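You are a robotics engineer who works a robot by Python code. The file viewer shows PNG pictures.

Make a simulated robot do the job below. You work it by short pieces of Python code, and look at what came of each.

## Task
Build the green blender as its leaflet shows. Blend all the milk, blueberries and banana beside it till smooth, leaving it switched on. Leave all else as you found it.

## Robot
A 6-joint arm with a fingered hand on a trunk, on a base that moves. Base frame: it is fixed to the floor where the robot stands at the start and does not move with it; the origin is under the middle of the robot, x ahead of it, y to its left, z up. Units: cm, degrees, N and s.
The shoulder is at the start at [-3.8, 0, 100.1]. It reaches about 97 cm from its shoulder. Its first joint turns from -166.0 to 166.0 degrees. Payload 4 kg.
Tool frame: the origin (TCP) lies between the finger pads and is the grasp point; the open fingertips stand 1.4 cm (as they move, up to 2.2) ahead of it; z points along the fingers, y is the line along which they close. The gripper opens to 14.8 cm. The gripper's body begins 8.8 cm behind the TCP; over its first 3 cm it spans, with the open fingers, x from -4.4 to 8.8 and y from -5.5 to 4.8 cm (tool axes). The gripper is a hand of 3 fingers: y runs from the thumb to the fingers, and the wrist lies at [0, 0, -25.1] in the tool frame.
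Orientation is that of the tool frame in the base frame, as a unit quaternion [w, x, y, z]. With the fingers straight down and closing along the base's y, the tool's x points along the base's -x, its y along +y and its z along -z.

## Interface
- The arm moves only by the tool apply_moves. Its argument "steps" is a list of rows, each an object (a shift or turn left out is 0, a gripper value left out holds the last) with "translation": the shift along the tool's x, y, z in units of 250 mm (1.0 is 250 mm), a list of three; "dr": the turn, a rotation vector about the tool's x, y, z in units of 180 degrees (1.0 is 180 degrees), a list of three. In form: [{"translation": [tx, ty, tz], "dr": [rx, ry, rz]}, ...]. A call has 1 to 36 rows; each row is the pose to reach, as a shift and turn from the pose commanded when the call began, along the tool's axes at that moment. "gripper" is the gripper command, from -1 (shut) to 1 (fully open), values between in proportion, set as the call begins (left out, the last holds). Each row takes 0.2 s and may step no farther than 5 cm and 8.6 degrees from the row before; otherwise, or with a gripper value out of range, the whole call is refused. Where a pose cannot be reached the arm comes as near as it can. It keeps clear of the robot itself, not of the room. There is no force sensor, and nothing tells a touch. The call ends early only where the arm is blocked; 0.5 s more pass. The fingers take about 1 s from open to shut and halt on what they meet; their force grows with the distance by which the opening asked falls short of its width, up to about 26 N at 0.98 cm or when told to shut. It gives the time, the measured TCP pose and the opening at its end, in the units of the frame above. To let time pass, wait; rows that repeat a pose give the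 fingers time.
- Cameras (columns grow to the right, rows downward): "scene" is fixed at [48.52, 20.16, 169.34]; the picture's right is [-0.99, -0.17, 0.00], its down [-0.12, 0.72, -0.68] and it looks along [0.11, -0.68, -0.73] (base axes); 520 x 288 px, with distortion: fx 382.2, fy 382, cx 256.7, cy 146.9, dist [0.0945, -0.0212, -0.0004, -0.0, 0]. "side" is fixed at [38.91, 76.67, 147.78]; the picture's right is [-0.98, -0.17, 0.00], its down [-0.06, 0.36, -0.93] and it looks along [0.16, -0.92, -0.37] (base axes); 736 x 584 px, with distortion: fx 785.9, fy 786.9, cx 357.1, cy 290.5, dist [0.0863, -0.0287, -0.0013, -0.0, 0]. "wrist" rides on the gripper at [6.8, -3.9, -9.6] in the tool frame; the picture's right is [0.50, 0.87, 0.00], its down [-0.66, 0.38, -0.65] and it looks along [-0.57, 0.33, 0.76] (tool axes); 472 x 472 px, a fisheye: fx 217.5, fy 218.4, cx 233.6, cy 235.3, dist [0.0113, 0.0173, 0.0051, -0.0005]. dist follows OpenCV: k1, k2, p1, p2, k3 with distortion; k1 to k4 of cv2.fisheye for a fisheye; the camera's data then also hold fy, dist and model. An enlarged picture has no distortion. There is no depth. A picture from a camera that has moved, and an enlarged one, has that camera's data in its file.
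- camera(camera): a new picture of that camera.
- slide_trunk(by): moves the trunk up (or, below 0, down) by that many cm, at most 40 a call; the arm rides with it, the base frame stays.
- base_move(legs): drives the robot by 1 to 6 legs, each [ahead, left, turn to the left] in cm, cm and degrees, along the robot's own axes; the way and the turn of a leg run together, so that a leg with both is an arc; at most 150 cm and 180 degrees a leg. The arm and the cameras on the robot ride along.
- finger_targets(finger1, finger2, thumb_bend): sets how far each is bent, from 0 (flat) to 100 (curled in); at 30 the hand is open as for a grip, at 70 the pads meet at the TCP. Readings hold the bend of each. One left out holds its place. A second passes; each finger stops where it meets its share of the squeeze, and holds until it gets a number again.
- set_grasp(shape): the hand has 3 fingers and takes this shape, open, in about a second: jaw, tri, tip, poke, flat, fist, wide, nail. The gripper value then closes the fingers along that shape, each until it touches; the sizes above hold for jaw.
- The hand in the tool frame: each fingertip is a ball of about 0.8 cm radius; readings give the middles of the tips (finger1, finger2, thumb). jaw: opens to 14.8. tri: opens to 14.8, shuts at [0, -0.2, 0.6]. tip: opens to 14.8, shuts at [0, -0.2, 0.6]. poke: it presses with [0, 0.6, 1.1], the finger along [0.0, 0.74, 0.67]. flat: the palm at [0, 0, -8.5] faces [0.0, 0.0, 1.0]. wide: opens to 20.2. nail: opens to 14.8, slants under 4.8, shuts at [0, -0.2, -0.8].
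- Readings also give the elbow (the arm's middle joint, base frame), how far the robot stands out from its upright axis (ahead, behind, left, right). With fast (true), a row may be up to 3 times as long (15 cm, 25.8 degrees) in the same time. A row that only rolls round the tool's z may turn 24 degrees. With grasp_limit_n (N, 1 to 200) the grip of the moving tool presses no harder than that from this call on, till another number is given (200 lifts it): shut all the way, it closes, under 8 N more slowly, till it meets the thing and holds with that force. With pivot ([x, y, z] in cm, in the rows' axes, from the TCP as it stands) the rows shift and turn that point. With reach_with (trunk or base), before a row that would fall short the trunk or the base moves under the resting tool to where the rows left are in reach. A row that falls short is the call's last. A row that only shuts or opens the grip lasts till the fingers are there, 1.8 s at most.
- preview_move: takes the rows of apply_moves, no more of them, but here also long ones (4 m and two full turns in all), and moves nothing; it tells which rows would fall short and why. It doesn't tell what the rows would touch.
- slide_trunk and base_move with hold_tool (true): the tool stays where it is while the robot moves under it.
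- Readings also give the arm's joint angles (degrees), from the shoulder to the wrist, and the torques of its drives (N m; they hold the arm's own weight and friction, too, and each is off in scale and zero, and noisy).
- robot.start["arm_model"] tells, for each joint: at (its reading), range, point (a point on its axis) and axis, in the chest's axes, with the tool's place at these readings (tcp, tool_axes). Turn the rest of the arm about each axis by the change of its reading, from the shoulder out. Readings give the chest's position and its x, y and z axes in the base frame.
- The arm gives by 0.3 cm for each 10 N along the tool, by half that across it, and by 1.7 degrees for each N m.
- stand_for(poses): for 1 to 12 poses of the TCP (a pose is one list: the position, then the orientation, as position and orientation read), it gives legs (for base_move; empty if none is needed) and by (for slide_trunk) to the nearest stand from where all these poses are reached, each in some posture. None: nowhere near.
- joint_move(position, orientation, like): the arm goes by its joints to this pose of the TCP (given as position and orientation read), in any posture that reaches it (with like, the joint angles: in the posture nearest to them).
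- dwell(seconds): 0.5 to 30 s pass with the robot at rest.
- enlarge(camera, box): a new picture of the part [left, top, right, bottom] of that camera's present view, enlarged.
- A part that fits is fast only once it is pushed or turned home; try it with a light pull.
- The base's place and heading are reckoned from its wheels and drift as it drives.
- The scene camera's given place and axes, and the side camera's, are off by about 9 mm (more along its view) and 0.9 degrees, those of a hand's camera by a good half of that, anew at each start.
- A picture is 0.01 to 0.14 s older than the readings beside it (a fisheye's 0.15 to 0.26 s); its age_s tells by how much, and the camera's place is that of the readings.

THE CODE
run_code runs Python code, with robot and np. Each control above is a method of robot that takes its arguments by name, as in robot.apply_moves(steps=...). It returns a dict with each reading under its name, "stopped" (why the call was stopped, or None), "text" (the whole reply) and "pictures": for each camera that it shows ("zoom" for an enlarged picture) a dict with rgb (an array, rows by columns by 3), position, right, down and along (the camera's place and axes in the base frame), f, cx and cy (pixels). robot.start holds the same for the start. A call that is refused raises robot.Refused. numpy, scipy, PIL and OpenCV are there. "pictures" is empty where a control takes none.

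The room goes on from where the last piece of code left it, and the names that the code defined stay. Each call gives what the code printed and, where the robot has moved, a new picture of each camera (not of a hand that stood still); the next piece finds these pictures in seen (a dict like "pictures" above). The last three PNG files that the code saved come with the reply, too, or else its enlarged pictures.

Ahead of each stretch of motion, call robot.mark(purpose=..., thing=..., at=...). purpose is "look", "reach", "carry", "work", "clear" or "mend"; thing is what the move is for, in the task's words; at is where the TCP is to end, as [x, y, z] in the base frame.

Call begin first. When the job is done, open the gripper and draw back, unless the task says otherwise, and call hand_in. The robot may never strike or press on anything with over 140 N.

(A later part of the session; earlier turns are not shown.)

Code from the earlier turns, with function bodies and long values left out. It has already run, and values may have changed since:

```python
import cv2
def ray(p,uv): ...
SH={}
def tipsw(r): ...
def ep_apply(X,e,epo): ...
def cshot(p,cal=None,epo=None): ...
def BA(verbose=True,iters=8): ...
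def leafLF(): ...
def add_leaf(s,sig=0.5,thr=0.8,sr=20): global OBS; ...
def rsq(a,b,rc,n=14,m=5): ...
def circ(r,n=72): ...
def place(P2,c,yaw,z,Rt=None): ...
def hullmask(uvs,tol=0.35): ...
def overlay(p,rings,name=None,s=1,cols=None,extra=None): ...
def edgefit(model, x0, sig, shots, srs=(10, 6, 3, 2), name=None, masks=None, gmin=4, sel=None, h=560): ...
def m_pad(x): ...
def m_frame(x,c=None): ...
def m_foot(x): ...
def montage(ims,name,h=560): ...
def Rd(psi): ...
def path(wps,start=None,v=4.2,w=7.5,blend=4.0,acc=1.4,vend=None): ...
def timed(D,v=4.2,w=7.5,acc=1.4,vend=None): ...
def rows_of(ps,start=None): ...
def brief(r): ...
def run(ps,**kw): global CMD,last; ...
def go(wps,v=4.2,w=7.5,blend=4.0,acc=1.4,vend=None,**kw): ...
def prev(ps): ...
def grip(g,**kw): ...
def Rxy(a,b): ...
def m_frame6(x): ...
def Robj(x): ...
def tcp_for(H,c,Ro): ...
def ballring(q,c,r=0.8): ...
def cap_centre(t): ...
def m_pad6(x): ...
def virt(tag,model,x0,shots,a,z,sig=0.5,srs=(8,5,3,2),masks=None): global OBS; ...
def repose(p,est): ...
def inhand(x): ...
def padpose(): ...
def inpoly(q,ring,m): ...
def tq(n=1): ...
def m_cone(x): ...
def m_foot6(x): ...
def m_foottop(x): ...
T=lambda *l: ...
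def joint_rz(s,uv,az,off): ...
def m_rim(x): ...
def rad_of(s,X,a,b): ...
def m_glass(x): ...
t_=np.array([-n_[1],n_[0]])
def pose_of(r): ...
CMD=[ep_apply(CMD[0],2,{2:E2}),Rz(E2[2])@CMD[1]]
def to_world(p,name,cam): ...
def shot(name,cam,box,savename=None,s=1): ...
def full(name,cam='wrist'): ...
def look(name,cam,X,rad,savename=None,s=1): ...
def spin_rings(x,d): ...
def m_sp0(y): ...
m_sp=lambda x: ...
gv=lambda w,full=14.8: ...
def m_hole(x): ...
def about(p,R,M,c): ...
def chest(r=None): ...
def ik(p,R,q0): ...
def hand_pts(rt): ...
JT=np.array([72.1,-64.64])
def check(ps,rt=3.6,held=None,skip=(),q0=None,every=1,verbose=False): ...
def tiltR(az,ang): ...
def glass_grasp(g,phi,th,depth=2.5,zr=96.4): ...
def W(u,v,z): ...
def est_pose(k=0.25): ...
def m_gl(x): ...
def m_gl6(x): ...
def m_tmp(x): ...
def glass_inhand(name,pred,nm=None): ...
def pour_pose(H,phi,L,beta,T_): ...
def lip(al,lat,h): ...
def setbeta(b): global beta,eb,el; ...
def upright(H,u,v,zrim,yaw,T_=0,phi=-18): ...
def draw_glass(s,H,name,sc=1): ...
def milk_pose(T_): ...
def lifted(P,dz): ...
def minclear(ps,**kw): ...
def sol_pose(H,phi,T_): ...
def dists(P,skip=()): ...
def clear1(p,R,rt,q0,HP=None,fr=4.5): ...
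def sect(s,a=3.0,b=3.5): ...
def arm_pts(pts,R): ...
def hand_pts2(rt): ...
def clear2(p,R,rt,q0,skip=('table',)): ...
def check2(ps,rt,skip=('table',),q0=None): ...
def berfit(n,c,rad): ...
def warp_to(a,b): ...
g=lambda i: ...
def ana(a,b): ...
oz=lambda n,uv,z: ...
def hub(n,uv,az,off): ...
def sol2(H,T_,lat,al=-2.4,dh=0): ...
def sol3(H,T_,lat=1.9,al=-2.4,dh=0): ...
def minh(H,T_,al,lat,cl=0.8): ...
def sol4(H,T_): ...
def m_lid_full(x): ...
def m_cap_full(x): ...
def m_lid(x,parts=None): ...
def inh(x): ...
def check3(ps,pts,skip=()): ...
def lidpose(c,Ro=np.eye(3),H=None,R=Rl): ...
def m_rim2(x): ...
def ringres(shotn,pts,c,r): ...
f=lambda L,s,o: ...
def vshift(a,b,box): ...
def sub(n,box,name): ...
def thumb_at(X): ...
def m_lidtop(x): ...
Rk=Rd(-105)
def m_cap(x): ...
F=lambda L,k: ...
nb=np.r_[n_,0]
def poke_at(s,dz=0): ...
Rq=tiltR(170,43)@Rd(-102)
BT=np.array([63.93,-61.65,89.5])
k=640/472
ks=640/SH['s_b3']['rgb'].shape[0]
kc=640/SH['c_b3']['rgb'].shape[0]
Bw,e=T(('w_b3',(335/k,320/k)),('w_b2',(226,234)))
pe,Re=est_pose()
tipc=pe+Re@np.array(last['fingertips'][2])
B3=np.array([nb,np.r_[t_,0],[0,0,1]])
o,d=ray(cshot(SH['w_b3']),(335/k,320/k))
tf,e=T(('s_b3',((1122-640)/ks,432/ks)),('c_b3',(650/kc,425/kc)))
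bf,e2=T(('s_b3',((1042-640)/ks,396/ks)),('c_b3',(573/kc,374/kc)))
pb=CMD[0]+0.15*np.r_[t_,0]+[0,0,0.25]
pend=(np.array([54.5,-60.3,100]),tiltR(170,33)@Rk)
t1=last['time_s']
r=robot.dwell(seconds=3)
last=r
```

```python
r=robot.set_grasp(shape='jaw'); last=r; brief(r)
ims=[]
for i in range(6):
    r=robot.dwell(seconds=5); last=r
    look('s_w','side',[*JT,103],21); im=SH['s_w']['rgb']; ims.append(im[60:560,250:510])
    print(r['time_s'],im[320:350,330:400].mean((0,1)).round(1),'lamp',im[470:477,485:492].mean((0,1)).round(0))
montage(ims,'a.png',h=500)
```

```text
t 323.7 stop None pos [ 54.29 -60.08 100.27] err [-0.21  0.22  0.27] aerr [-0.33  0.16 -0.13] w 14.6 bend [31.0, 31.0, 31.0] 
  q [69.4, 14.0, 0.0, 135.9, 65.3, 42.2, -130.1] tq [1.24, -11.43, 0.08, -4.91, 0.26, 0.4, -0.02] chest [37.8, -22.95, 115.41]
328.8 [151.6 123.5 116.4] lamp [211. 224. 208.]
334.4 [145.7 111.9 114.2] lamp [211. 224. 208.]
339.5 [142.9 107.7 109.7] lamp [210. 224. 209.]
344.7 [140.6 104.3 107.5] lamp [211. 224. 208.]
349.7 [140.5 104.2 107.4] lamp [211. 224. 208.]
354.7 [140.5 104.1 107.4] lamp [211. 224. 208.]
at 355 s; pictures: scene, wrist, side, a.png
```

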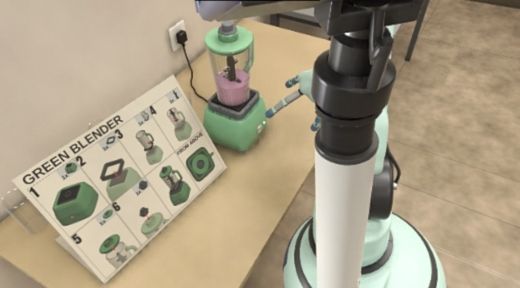

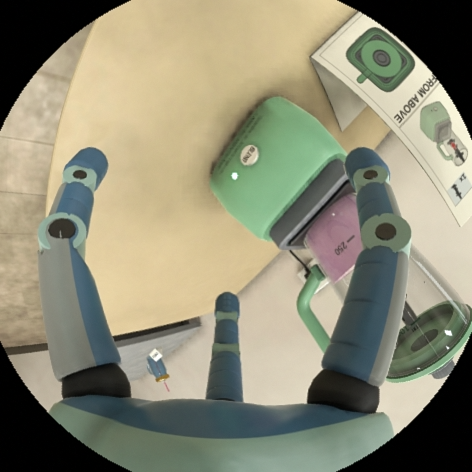

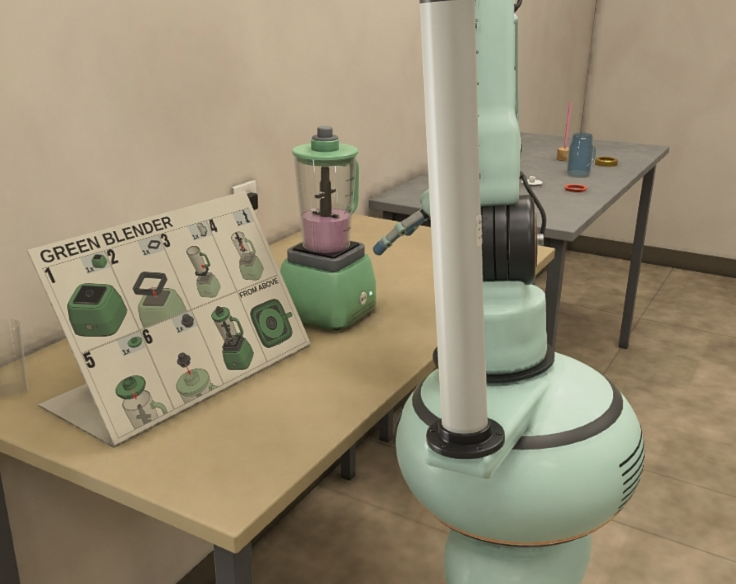

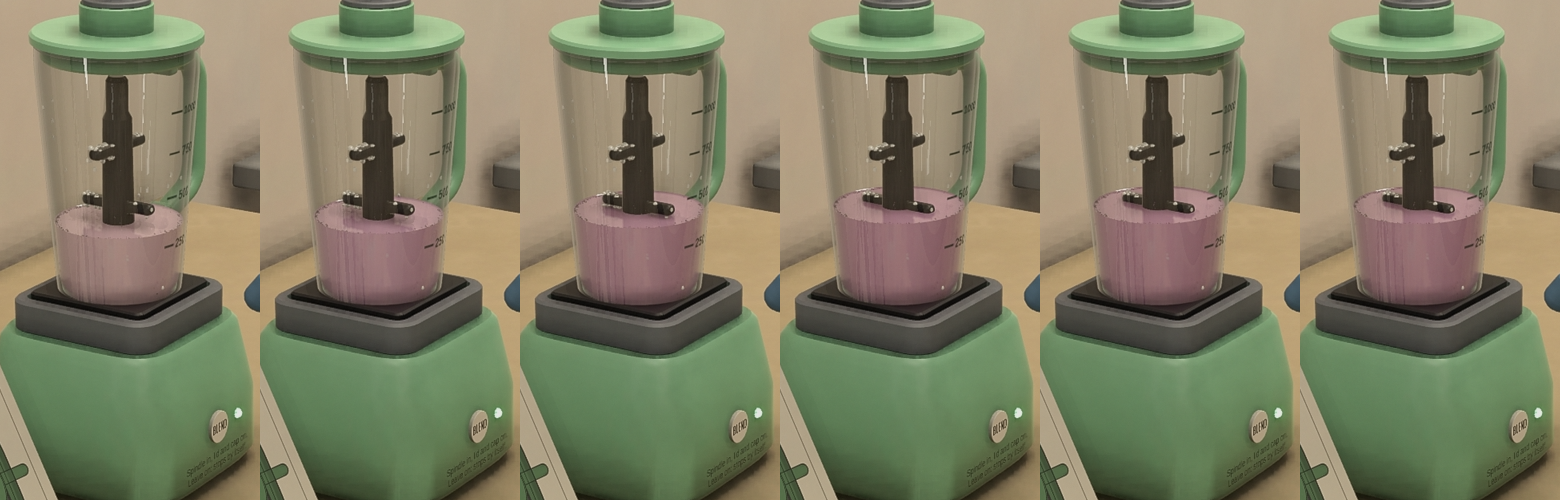

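```python
pfin=(np.array([48.5,-62,113]),tiltR(170,12)@Rk)
ps=path([pfin]); check2(ps,8.2,skip=()); prev(ps)
robot.mark(purpose='clear',thing='green blender',at=pfin[0].tolist())
r=run(ps)
for i in range(2):
    r=robot.dwell(seconds=15); last=r
    look('s_w','side',[*JT,103],21); im=SH['s_w']['rgb']
    print(r['time_s'],im[320:350,330:400].mean((0,1)).round(1),'lamp',im[470:477,485:492].mean((0,1)).round(0))
look('s_fin','side',[*JT,109],14); look('c_fin','scene',[*JT,106],14); full('w_fin')
montage([SH['s_fin']['rgb'],SH['c_fin']['rgb'][:,100:420]],'a.png',h=640)
montage([SH['w_fin']['rgb']],'b.png',h=1100)
shot('c_all','scene',[0,10,340,288]); montage([SH['c_all']['rgb']],'c.png',h=900)
```

```text
7 {} [  68.    1.    0.  118.   20.   42. -127.] [ 69.  14.   0. 135.  63.  58. -84.]
every row is in reach
fingertips at the last pose, as now bent (base frame): [[54.4, -56.1, 113.6], [50.8, -69.7, 113.4], [41.0, -59.7, 111.0]]
t 356.6 stop None pos [ 48.13 -61.67 113.41] err [-0.37  0.33  0.41] aerr [-0.03  0.06 -0.07] w 14.73 bend [30.0, 30.0, 30.0] 
  q [68.4, -0.1, 0.0, 118.7, 20.1, 58.3, -84.0] tq [0.96, -8.58, -0.01, -7.73, 0.24, -0.05, -0.1] chest [37.79, -22.95, 115.41]
371.6 [140.2 103.9 107.1] lamp [61. 74. 45.]
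386.6 [140.2 103.9 107.1] lamp [61. 74. 45.]
at 387 s; pictures: scene, wrist, side, a.png, b.png, c.png
```

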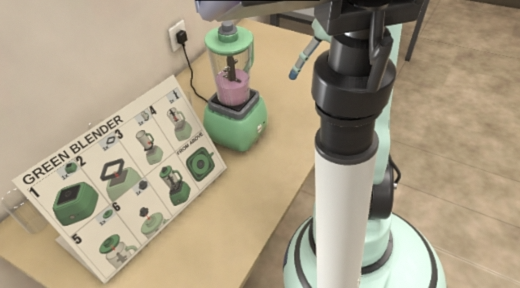

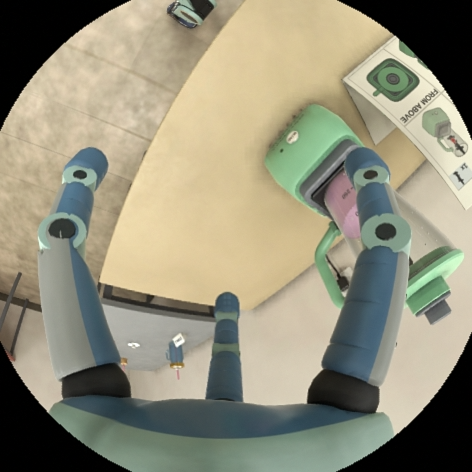

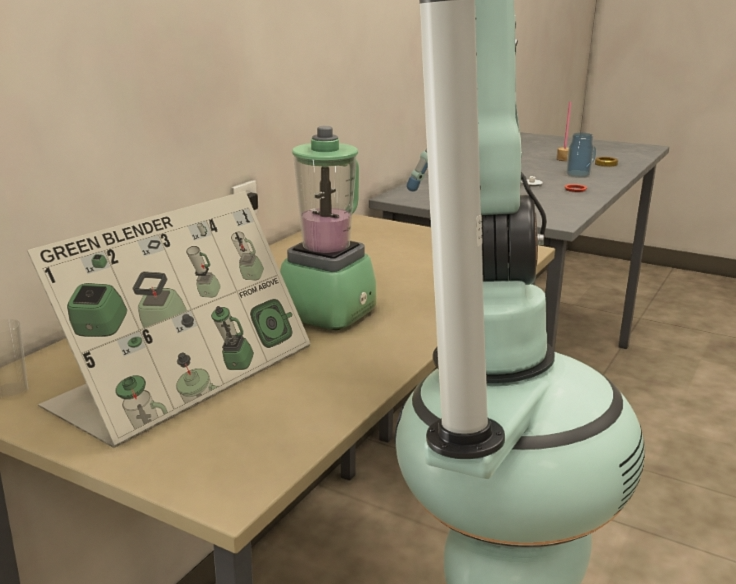

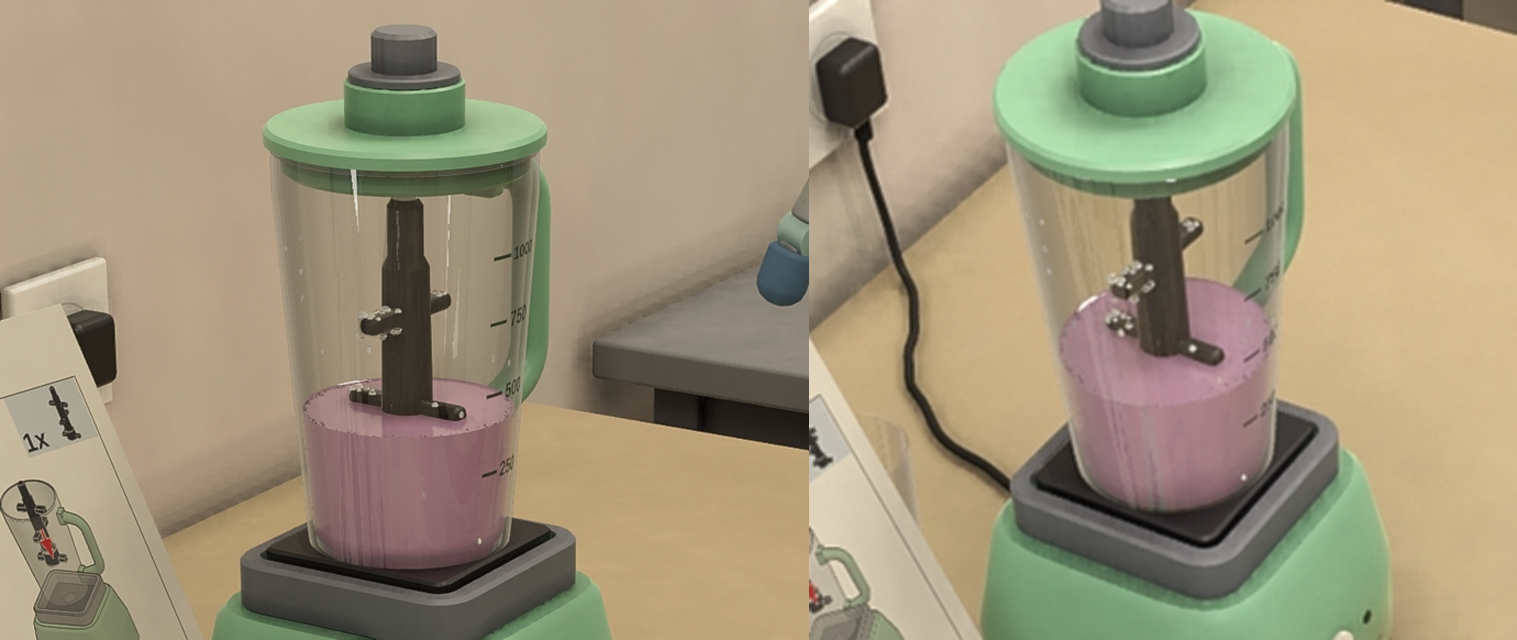

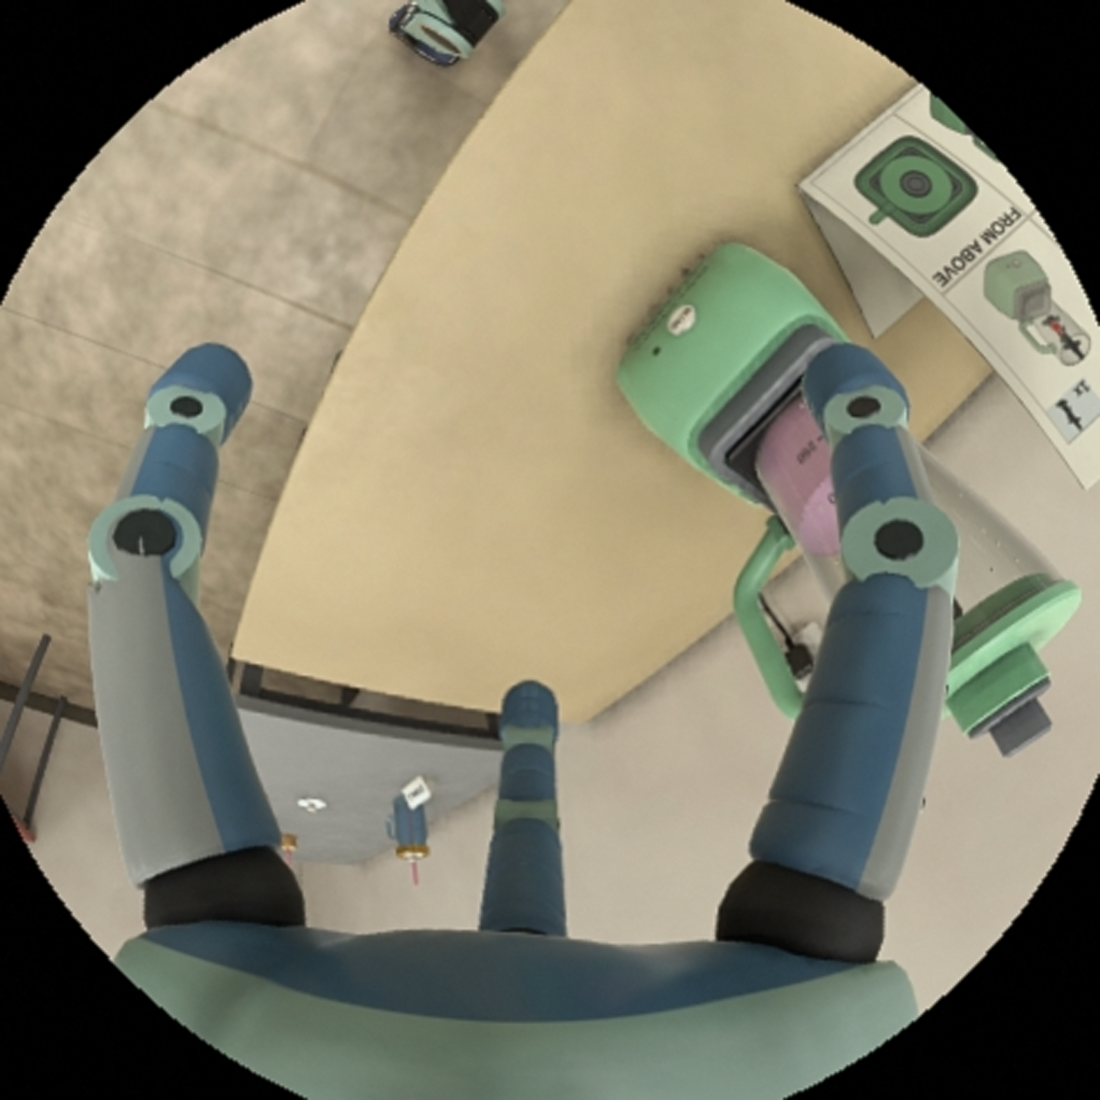

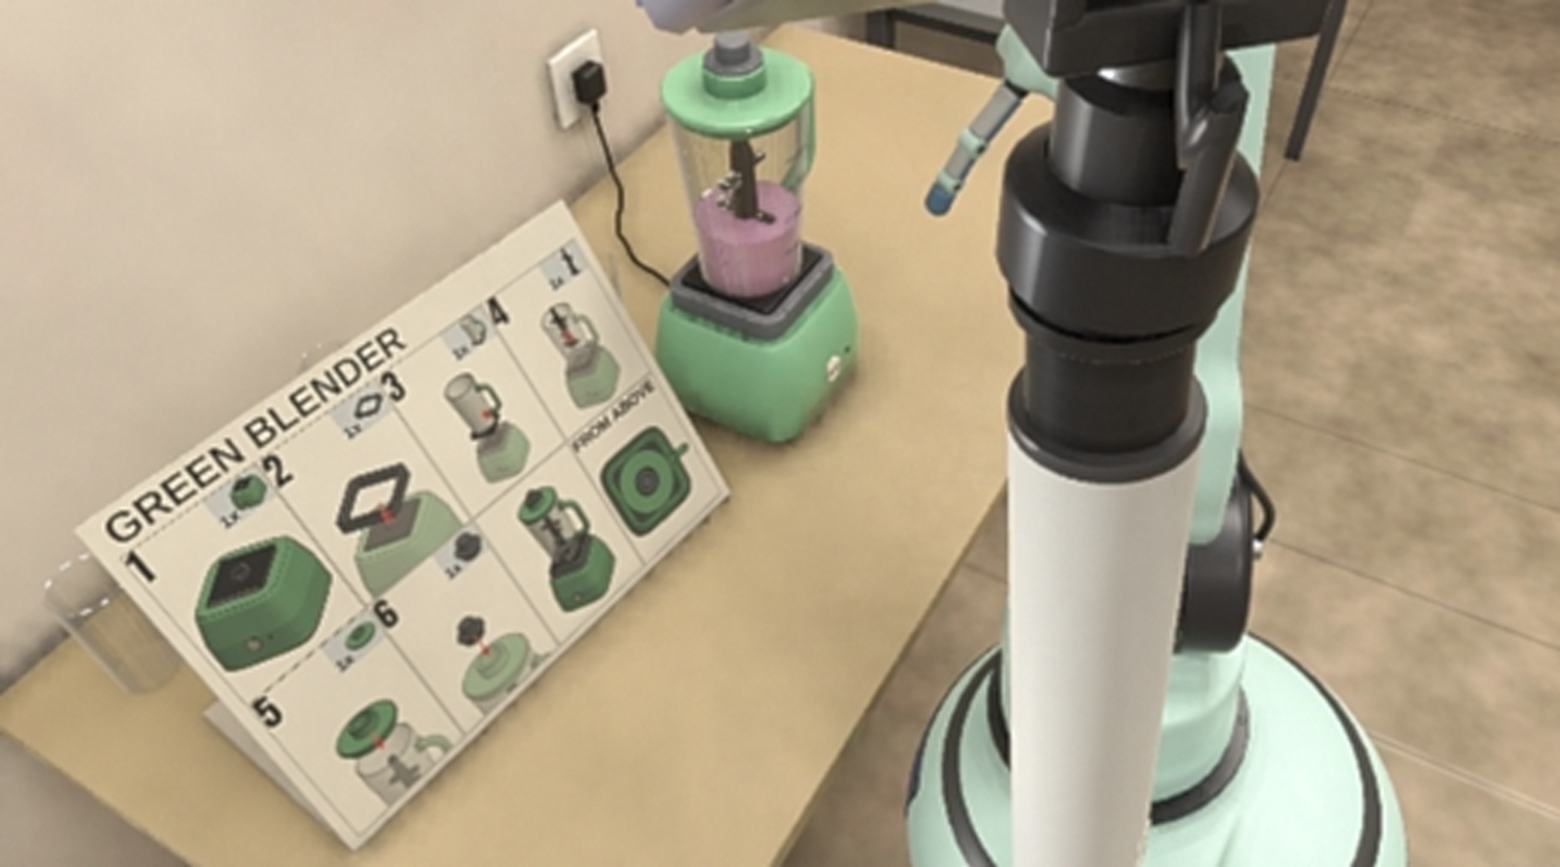

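```python
look('s_btn2','side',[64.0,-61.9,89.7],3); look('s_j4','side',[*JT,103],21)
print('before->now, button',(vshift('s_btn','s_btn2',(320,230,410,380))/ (SH['s_btn']['f']/152)).round(3),'label',(vshift('s_btn','s_btn2',(250,420,500,560))/(SH['s_btn']['f']/152)).round(3))
print('running->now, button',(vshift('s_j3','s_j4',(460,474,479,502))/(SH['s_j3']['f']/152)).round(3),'label',(vshift('s_j3','s_j4',(440,510,495,545))/(SH['s_j3']['f']/152)).round(3))
cr=lambda n: cv2.resize(SH[n]['rgb'][445:530,430:520],None,fx=6,fy=6,interpolation=cv2.INTER_CUBIC)
montage([SH['s_btn']['rgb'][130:470,230:560],SH['s_btn2']['rgb'][130:470,230:560]],'a.png',h=600)
montage([cr('s_j3'),cr('s_j4')],'b.png',h=510)
montage([SH['w_b2']['rgb'][130:380,110:360],SH['w_j3']['rgb'][140:390,130:380]],'c.png',h=600)
```

```text
before->now, button [-0. -0.] label [0. 0.]
running->now, button [ 0.   -0.01] label [-0.01 -0.01]
at 387 s; pictures: a.png, b.png, c.png
```

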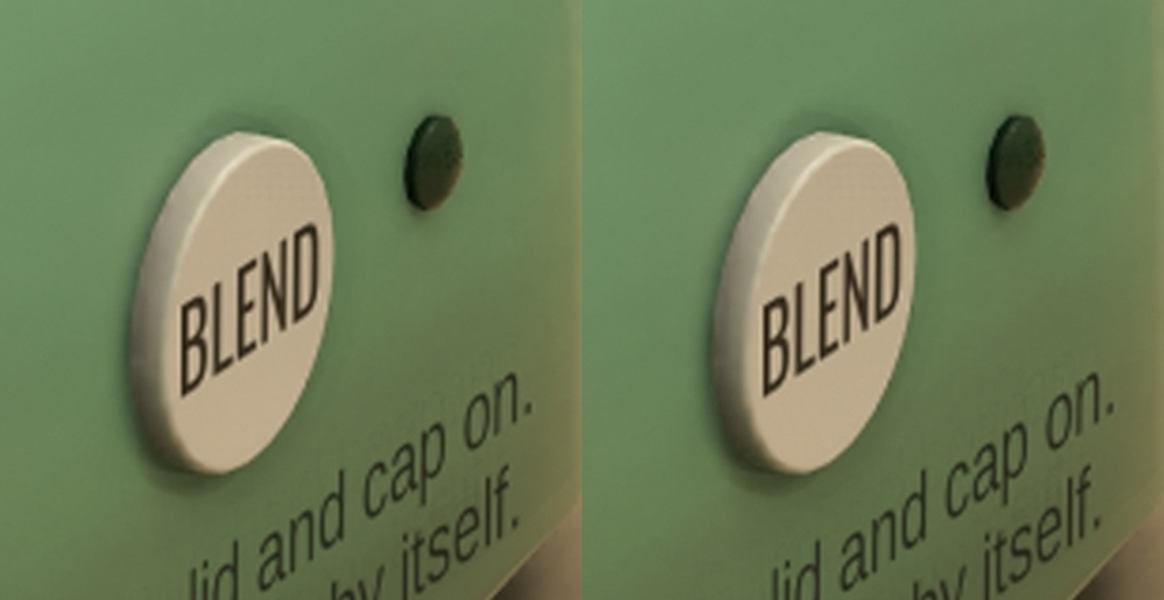

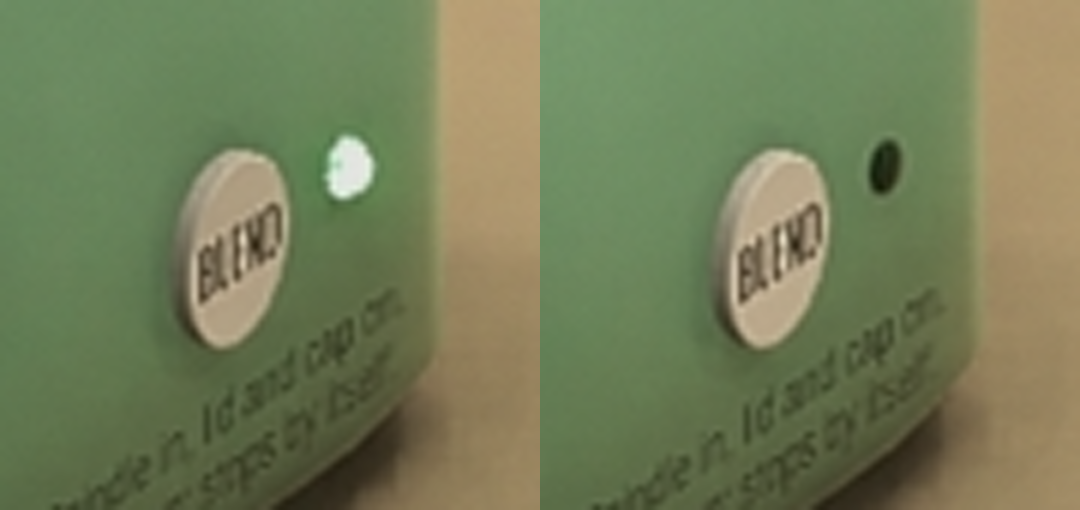

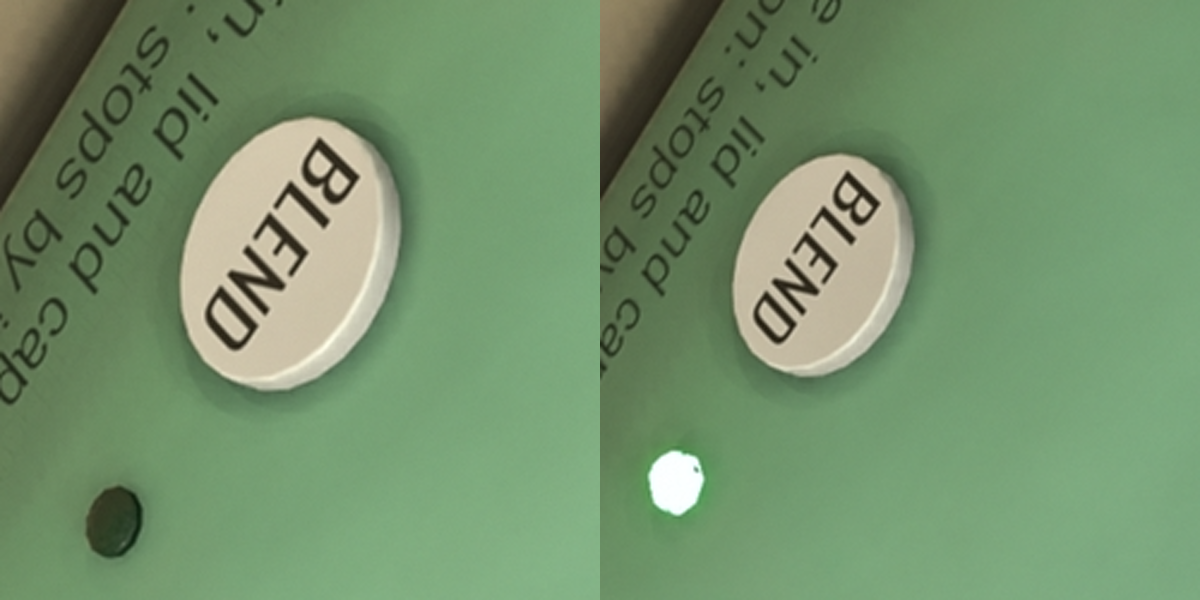

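Request:
hand_in()

```text
Handed in.
```

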